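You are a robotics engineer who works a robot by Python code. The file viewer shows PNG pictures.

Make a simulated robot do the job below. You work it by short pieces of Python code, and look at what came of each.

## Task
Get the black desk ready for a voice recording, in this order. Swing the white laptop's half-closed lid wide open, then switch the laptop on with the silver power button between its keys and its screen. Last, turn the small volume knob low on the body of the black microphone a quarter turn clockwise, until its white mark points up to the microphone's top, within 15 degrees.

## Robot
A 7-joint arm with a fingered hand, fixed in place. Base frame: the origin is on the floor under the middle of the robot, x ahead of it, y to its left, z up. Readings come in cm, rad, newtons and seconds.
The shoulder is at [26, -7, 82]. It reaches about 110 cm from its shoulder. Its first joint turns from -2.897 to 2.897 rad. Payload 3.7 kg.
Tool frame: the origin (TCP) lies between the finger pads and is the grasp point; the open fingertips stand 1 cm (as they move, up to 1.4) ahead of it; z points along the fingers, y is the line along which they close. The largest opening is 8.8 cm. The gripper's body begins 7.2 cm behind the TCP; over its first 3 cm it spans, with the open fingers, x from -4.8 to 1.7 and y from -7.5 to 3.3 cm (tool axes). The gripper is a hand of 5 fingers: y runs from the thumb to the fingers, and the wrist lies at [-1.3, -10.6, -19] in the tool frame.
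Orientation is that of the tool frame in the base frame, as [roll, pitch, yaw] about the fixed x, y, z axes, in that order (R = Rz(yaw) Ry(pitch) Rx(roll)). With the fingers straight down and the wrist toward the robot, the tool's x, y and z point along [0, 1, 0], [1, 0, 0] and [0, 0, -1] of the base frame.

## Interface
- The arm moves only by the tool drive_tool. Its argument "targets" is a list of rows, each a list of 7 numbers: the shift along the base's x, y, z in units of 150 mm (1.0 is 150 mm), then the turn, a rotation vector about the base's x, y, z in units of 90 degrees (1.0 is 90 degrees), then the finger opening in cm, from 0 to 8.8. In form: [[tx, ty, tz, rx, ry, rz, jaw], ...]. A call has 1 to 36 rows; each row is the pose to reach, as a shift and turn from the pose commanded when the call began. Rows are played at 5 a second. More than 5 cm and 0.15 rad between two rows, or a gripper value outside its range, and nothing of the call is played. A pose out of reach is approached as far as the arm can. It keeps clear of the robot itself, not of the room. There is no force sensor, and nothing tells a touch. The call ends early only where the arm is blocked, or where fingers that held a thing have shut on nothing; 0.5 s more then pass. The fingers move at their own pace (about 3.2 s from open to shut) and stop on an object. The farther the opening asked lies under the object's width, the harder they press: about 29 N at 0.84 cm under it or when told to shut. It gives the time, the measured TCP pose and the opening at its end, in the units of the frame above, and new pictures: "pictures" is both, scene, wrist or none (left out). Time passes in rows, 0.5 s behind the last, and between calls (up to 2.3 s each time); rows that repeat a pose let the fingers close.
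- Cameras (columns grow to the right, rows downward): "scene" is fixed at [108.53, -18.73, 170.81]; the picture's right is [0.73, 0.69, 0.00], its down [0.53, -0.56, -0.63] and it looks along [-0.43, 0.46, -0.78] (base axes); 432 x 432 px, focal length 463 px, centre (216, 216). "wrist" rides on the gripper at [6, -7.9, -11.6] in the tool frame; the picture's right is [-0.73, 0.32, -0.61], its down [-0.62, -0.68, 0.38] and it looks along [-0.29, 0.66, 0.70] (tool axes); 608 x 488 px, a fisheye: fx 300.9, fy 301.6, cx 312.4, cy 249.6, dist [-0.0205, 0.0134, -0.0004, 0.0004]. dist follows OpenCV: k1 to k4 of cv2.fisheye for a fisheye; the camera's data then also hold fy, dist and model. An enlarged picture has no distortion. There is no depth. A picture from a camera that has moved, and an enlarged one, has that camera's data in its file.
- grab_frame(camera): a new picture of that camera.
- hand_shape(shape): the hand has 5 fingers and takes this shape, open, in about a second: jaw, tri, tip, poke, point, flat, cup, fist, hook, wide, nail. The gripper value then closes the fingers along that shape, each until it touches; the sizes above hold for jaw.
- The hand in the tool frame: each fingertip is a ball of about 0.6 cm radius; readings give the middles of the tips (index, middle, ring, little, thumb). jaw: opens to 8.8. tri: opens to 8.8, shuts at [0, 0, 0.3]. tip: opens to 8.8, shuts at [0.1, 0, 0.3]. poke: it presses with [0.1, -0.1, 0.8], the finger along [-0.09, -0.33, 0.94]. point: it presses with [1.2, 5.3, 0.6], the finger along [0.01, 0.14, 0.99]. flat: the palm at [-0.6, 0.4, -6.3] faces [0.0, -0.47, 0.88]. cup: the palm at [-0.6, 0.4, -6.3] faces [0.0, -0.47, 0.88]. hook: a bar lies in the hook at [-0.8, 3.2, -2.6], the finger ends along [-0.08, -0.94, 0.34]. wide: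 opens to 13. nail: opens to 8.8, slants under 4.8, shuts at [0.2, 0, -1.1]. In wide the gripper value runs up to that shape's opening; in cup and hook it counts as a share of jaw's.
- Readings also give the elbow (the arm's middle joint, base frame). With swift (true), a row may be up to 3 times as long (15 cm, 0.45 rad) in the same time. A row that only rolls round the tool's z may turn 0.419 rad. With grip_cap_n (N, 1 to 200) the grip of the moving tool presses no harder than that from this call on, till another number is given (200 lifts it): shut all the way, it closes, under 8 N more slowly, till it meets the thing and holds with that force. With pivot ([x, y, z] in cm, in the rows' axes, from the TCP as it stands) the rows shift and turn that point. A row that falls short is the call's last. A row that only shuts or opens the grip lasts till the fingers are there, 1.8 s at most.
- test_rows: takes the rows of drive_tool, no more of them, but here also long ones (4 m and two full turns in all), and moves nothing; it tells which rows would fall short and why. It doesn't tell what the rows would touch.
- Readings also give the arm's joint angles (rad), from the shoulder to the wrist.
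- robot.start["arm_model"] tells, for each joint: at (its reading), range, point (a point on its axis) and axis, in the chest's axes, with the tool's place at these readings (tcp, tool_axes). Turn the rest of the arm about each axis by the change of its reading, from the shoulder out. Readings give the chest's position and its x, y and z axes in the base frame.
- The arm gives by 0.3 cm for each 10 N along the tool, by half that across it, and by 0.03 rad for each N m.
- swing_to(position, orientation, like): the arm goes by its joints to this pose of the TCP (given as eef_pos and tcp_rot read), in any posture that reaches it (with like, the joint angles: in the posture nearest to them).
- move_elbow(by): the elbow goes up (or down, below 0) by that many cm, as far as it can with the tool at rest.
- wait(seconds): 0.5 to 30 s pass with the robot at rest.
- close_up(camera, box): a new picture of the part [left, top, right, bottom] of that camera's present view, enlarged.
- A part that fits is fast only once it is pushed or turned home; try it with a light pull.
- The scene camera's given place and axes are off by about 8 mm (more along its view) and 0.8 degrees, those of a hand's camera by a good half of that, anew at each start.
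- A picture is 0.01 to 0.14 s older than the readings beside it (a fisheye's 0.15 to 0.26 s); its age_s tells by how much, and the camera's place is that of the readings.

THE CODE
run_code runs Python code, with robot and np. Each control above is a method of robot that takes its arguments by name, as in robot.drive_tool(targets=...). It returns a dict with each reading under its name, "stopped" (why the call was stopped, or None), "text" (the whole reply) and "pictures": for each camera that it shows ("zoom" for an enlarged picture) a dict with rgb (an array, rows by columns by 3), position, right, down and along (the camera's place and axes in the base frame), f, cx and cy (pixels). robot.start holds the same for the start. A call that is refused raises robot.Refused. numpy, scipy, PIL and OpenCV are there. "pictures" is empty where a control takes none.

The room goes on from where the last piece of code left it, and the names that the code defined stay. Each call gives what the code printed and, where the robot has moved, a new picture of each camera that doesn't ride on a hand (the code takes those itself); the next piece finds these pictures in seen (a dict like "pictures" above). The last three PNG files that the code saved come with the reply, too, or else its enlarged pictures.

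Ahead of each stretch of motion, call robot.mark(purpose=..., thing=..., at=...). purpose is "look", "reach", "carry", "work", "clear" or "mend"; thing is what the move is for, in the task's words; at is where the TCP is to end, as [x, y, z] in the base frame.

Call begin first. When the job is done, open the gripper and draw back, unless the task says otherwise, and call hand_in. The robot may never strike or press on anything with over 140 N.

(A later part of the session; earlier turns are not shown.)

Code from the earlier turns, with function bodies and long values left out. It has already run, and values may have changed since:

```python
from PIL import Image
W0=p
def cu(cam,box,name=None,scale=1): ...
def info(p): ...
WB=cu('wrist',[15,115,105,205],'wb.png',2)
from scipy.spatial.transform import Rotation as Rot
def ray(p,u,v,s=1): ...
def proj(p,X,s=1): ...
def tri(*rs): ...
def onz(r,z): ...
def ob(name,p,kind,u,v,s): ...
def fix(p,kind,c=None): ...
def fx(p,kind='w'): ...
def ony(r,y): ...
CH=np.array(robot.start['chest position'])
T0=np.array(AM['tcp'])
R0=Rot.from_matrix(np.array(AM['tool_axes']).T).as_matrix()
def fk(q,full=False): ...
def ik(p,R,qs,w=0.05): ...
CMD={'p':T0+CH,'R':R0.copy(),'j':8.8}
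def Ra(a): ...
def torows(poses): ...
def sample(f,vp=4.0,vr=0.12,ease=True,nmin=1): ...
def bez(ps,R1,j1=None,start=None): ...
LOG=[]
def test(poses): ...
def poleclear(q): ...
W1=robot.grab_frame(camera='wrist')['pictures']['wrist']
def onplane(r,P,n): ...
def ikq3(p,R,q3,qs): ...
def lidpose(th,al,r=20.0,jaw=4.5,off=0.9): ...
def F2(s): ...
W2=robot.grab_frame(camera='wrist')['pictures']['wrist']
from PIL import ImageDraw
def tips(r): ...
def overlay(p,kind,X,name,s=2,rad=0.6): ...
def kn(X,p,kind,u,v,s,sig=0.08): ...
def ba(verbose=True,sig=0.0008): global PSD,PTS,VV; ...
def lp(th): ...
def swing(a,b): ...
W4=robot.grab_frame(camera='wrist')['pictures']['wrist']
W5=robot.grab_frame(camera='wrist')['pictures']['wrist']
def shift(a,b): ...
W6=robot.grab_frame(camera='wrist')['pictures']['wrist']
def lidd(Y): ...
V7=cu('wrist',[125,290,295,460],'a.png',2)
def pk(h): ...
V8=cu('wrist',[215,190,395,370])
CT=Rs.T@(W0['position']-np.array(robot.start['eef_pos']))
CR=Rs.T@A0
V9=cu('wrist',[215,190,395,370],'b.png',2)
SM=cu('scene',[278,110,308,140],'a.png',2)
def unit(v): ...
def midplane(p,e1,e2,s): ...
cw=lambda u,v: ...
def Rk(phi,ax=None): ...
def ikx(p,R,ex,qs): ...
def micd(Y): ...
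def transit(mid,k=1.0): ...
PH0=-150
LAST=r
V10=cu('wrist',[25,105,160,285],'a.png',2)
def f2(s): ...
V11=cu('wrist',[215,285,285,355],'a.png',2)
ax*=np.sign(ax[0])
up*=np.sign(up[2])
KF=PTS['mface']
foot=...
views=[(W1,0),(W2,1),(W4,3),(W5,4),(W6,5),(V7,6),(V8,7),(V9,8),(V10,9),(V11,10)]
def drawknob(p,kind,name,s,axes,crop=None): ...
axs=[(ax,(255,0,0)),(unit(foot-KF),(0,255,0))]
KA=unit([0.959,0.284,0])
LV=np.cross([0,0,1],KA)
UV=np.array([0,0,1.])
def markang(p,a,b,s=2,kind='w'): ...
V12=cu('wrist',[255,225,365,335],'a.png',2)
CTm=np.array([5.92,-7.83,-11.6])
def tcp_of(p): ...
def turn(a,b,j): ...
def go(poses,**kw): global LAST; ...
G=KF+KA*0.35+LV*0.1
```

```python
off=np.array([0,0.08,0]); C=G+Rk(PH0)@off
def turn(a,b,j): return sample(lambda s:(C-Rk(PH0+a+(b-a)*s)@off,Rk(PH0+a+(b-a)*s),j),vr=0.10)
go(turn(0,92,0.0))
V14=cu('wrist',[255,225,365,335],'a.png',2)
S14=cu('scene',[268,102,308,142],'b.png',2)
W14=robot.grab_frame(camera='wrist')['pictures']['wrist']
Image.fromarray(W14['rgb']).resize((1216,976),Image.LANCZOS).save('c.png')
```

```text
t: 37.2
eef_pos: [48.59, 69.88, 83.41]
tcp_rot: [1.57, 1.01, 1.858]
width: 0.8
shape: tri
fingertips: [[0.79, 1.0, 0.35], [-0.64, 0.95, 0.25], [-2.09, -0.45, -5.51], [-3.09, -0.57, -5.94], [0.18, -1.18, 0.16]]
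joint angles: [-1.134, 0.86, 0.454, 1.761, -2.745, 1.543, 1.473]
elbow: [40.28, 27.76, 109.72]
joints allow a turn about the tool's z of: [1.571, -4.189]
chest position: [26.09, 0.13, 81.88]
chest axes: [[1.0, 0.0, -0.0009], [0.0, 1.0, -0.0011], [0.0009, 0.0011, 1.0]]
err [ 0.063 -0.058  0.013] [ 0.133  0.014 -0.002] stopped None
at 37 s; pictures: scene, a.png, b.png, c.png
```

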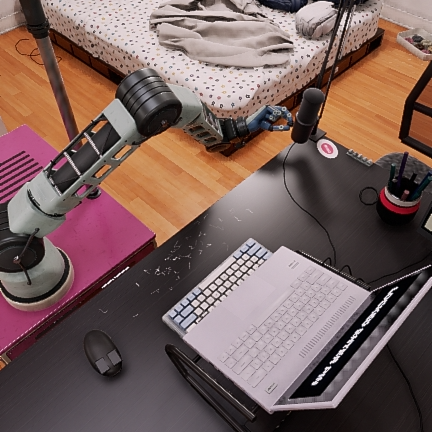

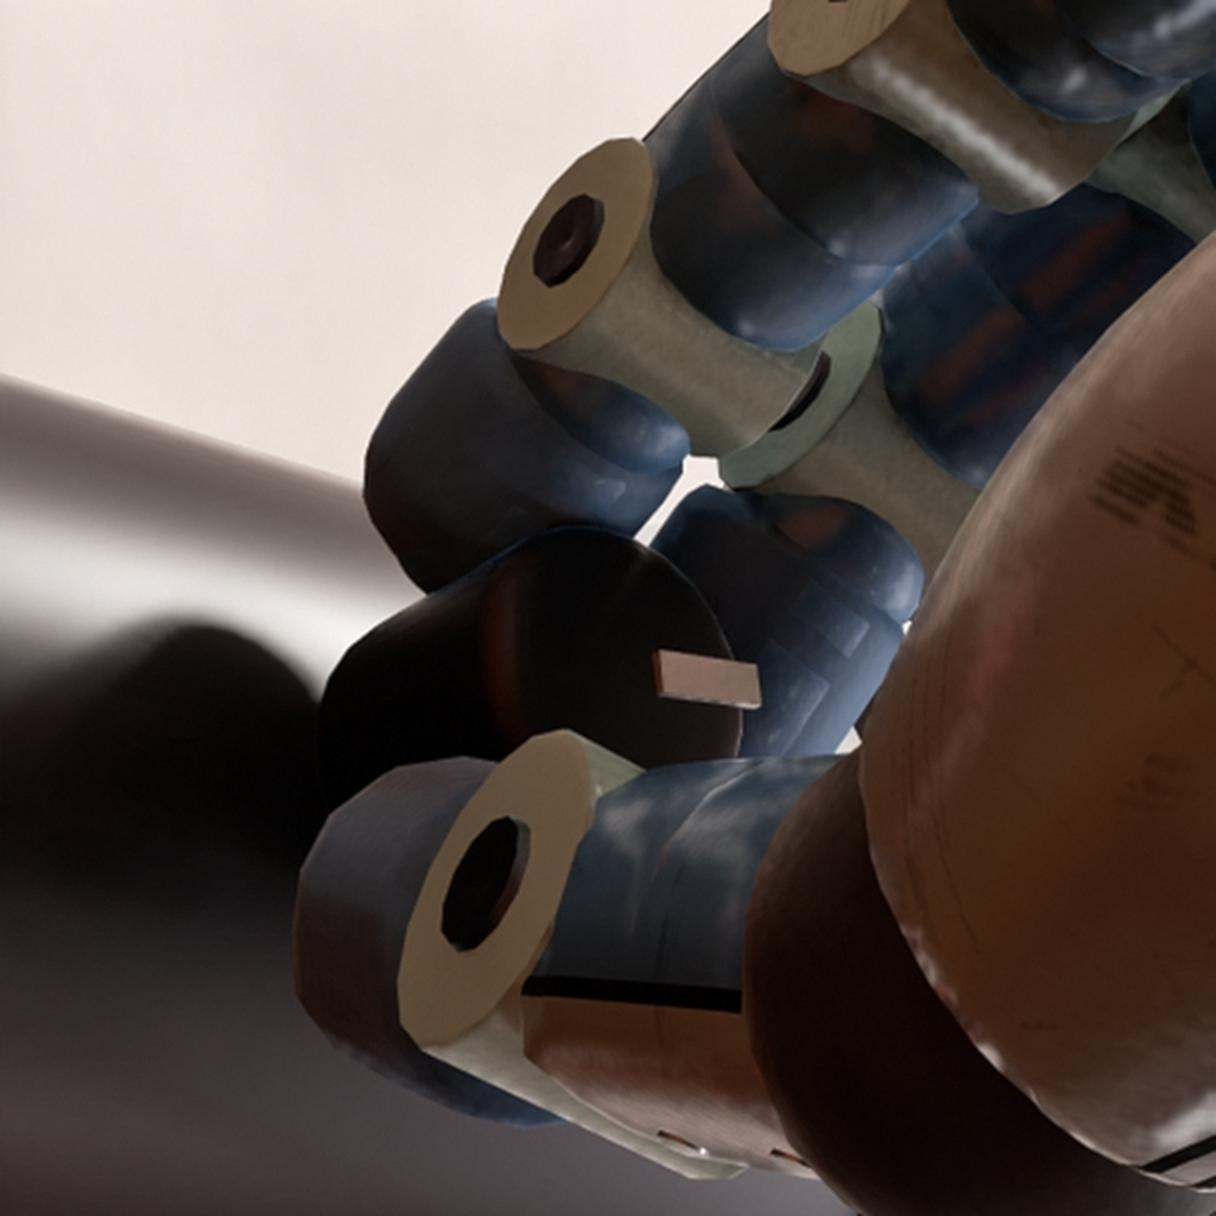

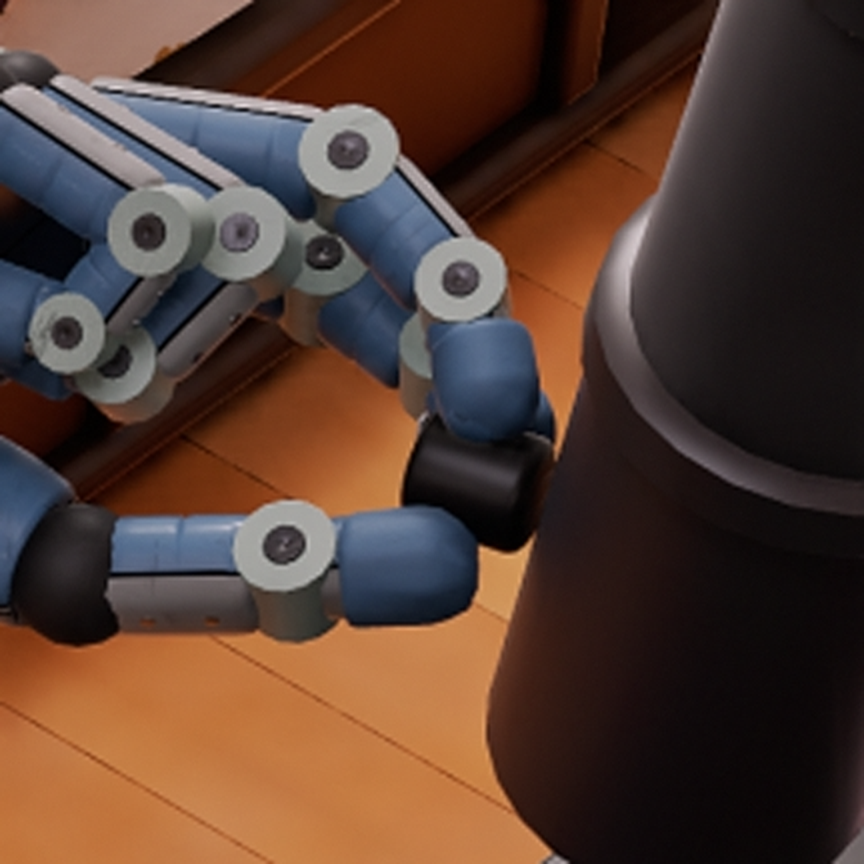

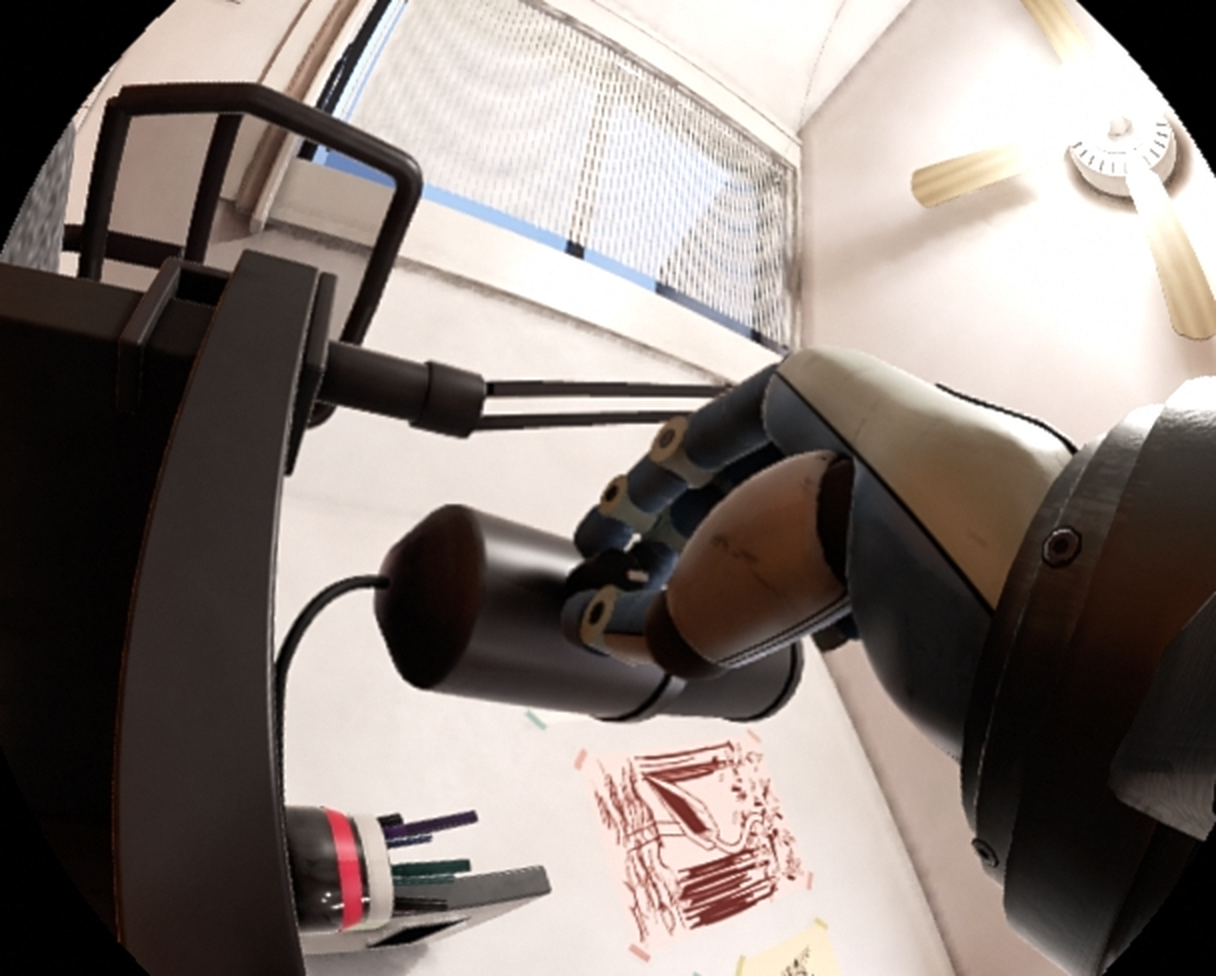

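```python
a=markang(V14,(659,649),(758,665))[0]; b=markang(V14,(662,694),(761,708))[0]; print(a,b)
if abs((a+b)/2-92)<7:
    R=CMD['R']; g=CMD['p']; end=g-KA*12+[0,-1,2]
    robot.mark(purpose='clear',thing="small volume knob of the black microphone",at=[float(v) for v in end])
    P=[(g,R,3.2)]+sample(bez([g-KA*6,end],R,8.8,start=(g,R,3.6)),vp=2.0)
    q=np.array(LAST['joint angles']); cl=[]
    for p_,R_,j in P: q,e=ik(p_,R_,q); cl.append(poleclear(q)[0])
    print(min(cl),q)
    if min(cl)>14:
        go(P)
        W15=robot.grab_frame(camera='wrist')['pictures']['wrist']
        Image.fromarray(W15['rgb']).resize((1216,976),Image.LANCZOS).save('c.png')
        u,v=proj(fx(W15),KF)[0]
        V15=cu('wrist',[int(u-35),int(v-35),int(u+35),int(v+35)],'a.png',2)
        S15=cu('scene',[150,150,432,432],'b.png',2)
```

```text
92.00917939113734 91.53775938763481
22.0 [-1.244  0.79   0.536  1.904 -2.603  1.703  1.414]
t: 40.6
eef_pos: [36.84, 65.41, 85.49]
tcp_rot: [1.568, 1.015, 1.856]
width: 8.26
shape: tri
fingertips: [[0.81, 4.91, 0.32], [-0.77, 4.93, 0.4], [-2.07, -0.63, -4.64], [-3.02, -0.67, -5.26], [0.03, -5.02, 0.14]]
joint angles: [-1.297, 0.764, 0.466, 1.908, -2.567, 1.681, 1.45]
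elbow: [33.59, 27.2, 113.02]
joints allow a turn about the tool's z of: [1.571, -4.189]
chest position: [26.07, 0.12, 81.89]
chest axes: [[1.0, 0.0, -0.0007], [0.0, 1.0, -0.001], [0.0007, 0.001, 1.0]]
err [-0.181 -0.121  0.093] [-0.125 -0.125 -0.019] stopped None
at 41 s; pictures: scene, c.png, a.png, b.png
```

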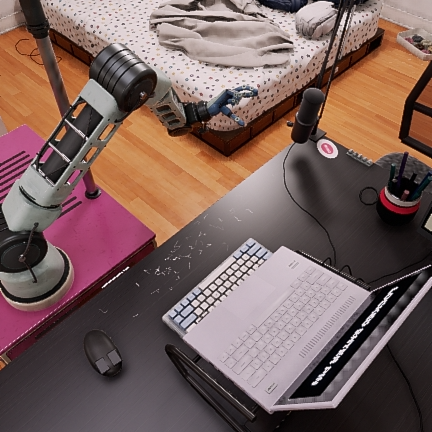

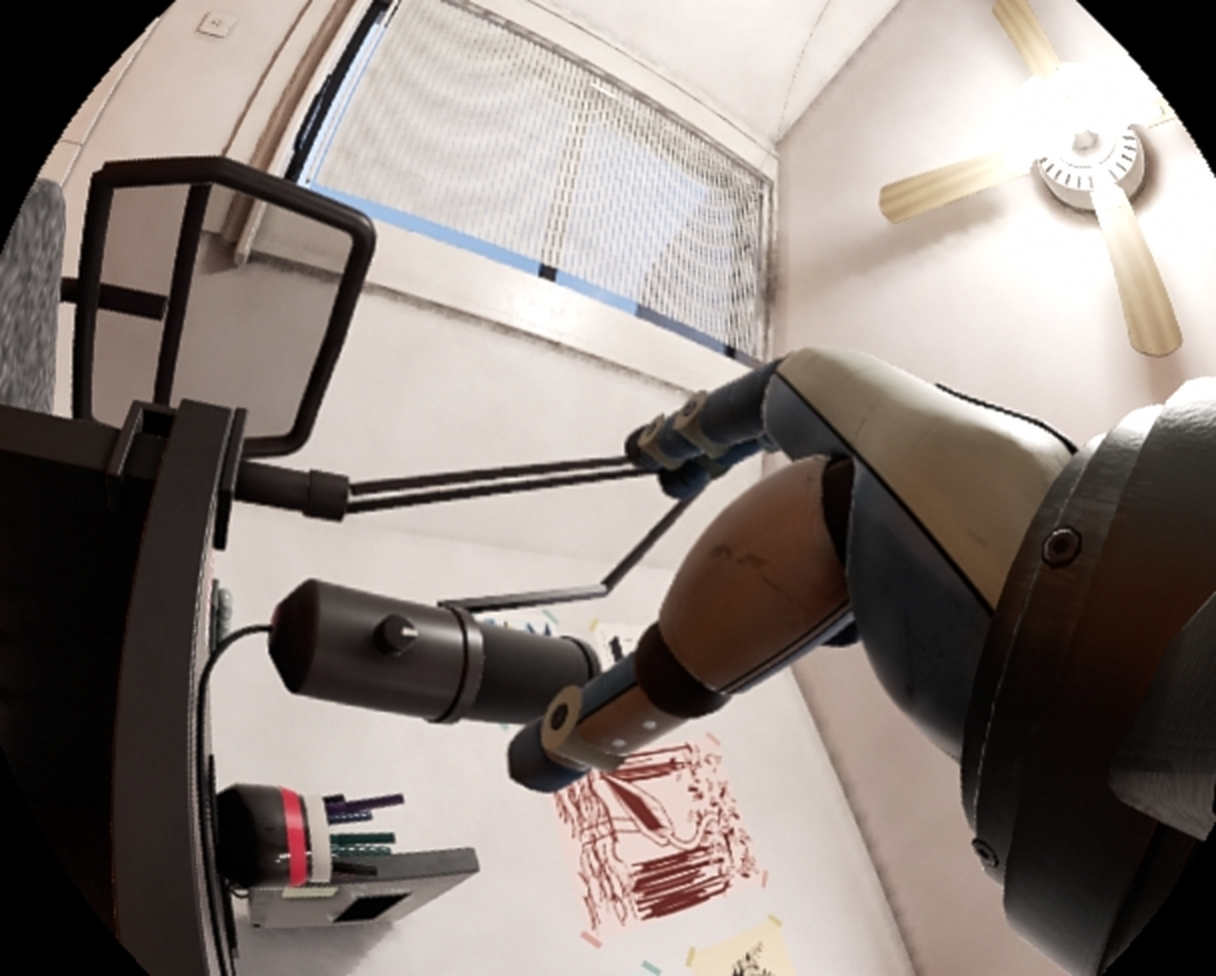

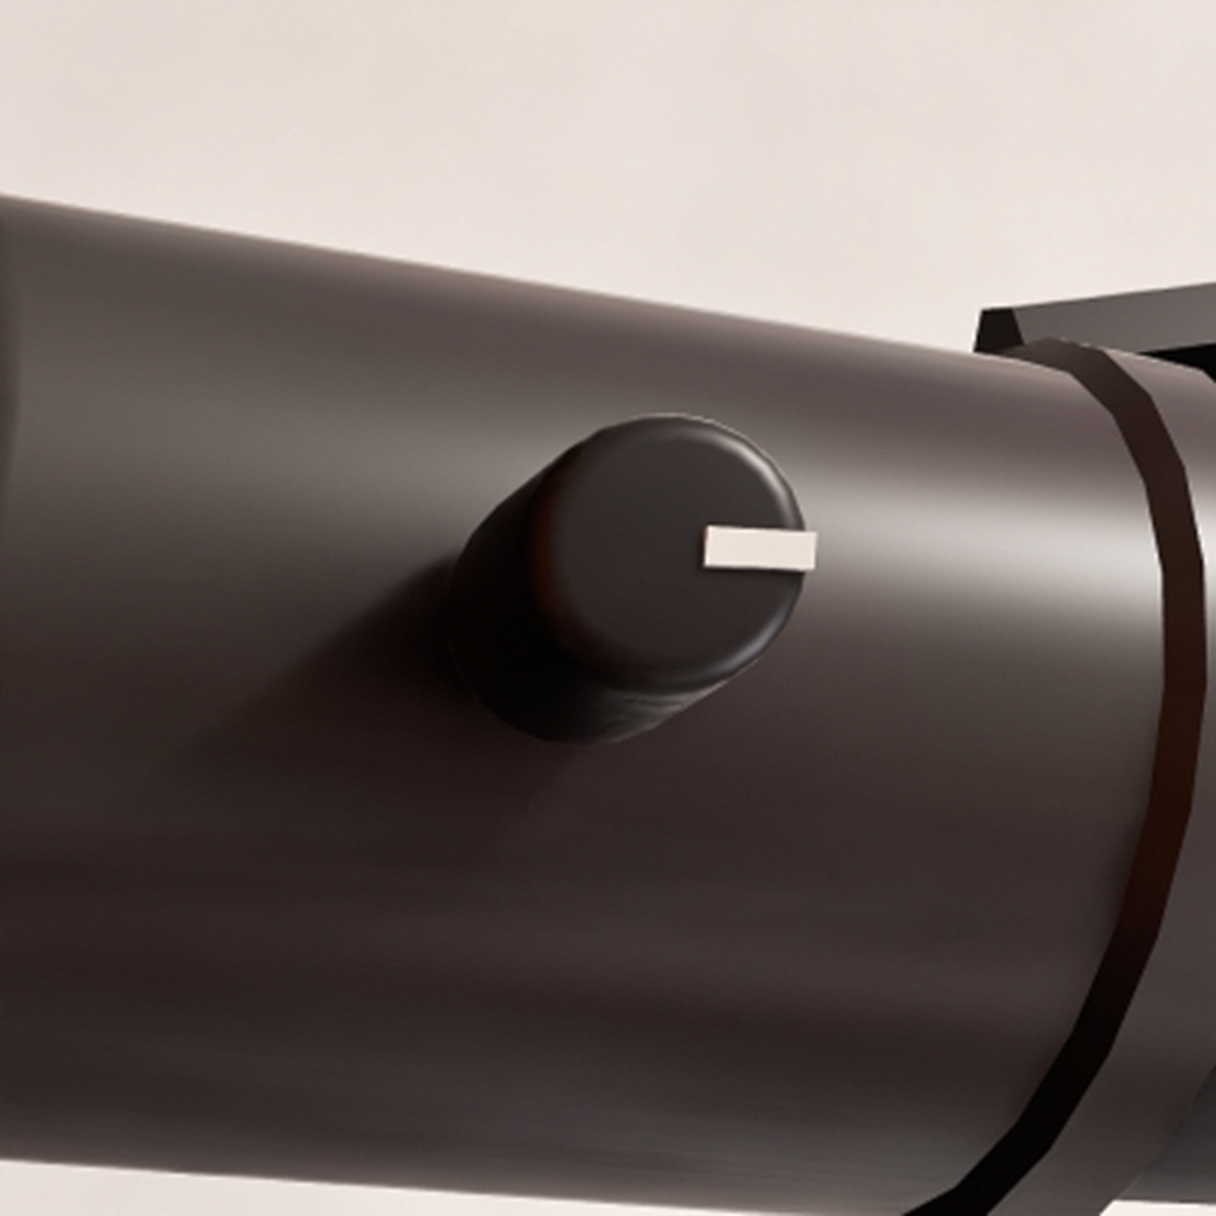

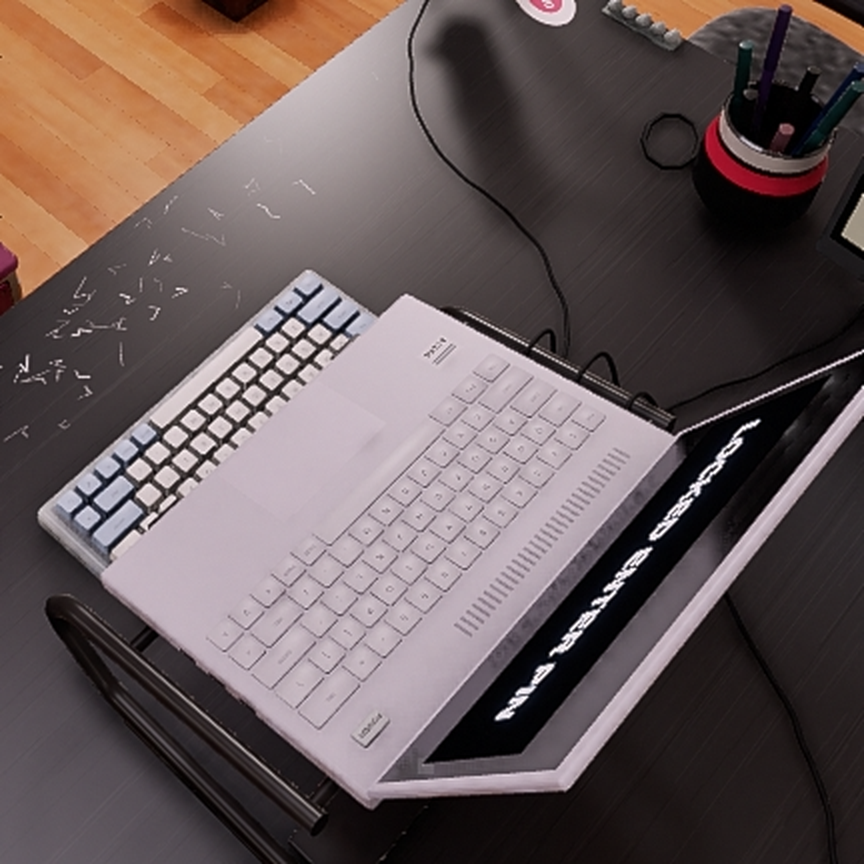

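```python
print('mark',markang(V15,(707,527),(817,532))[0],markang(V15,(705,566),(814,570))[0],'mic top',np.degrees(np.arctan2(up@UV,up@LV)))
X=ony(ray(fx(S15,'s'),562,790,2),2.6); print('lid',13.6+np.degrees(np.arctan2(X[2]-92.6,98.3-X[0])))
```

```text
mark 90.95604153610084 90.7681588800659 mic top 95.01774865378482
lid 125.23806603940227
at 41 s; pictures: none, as the robot has not moved
```

Request:
hand_in()

```text
Handed in.
```

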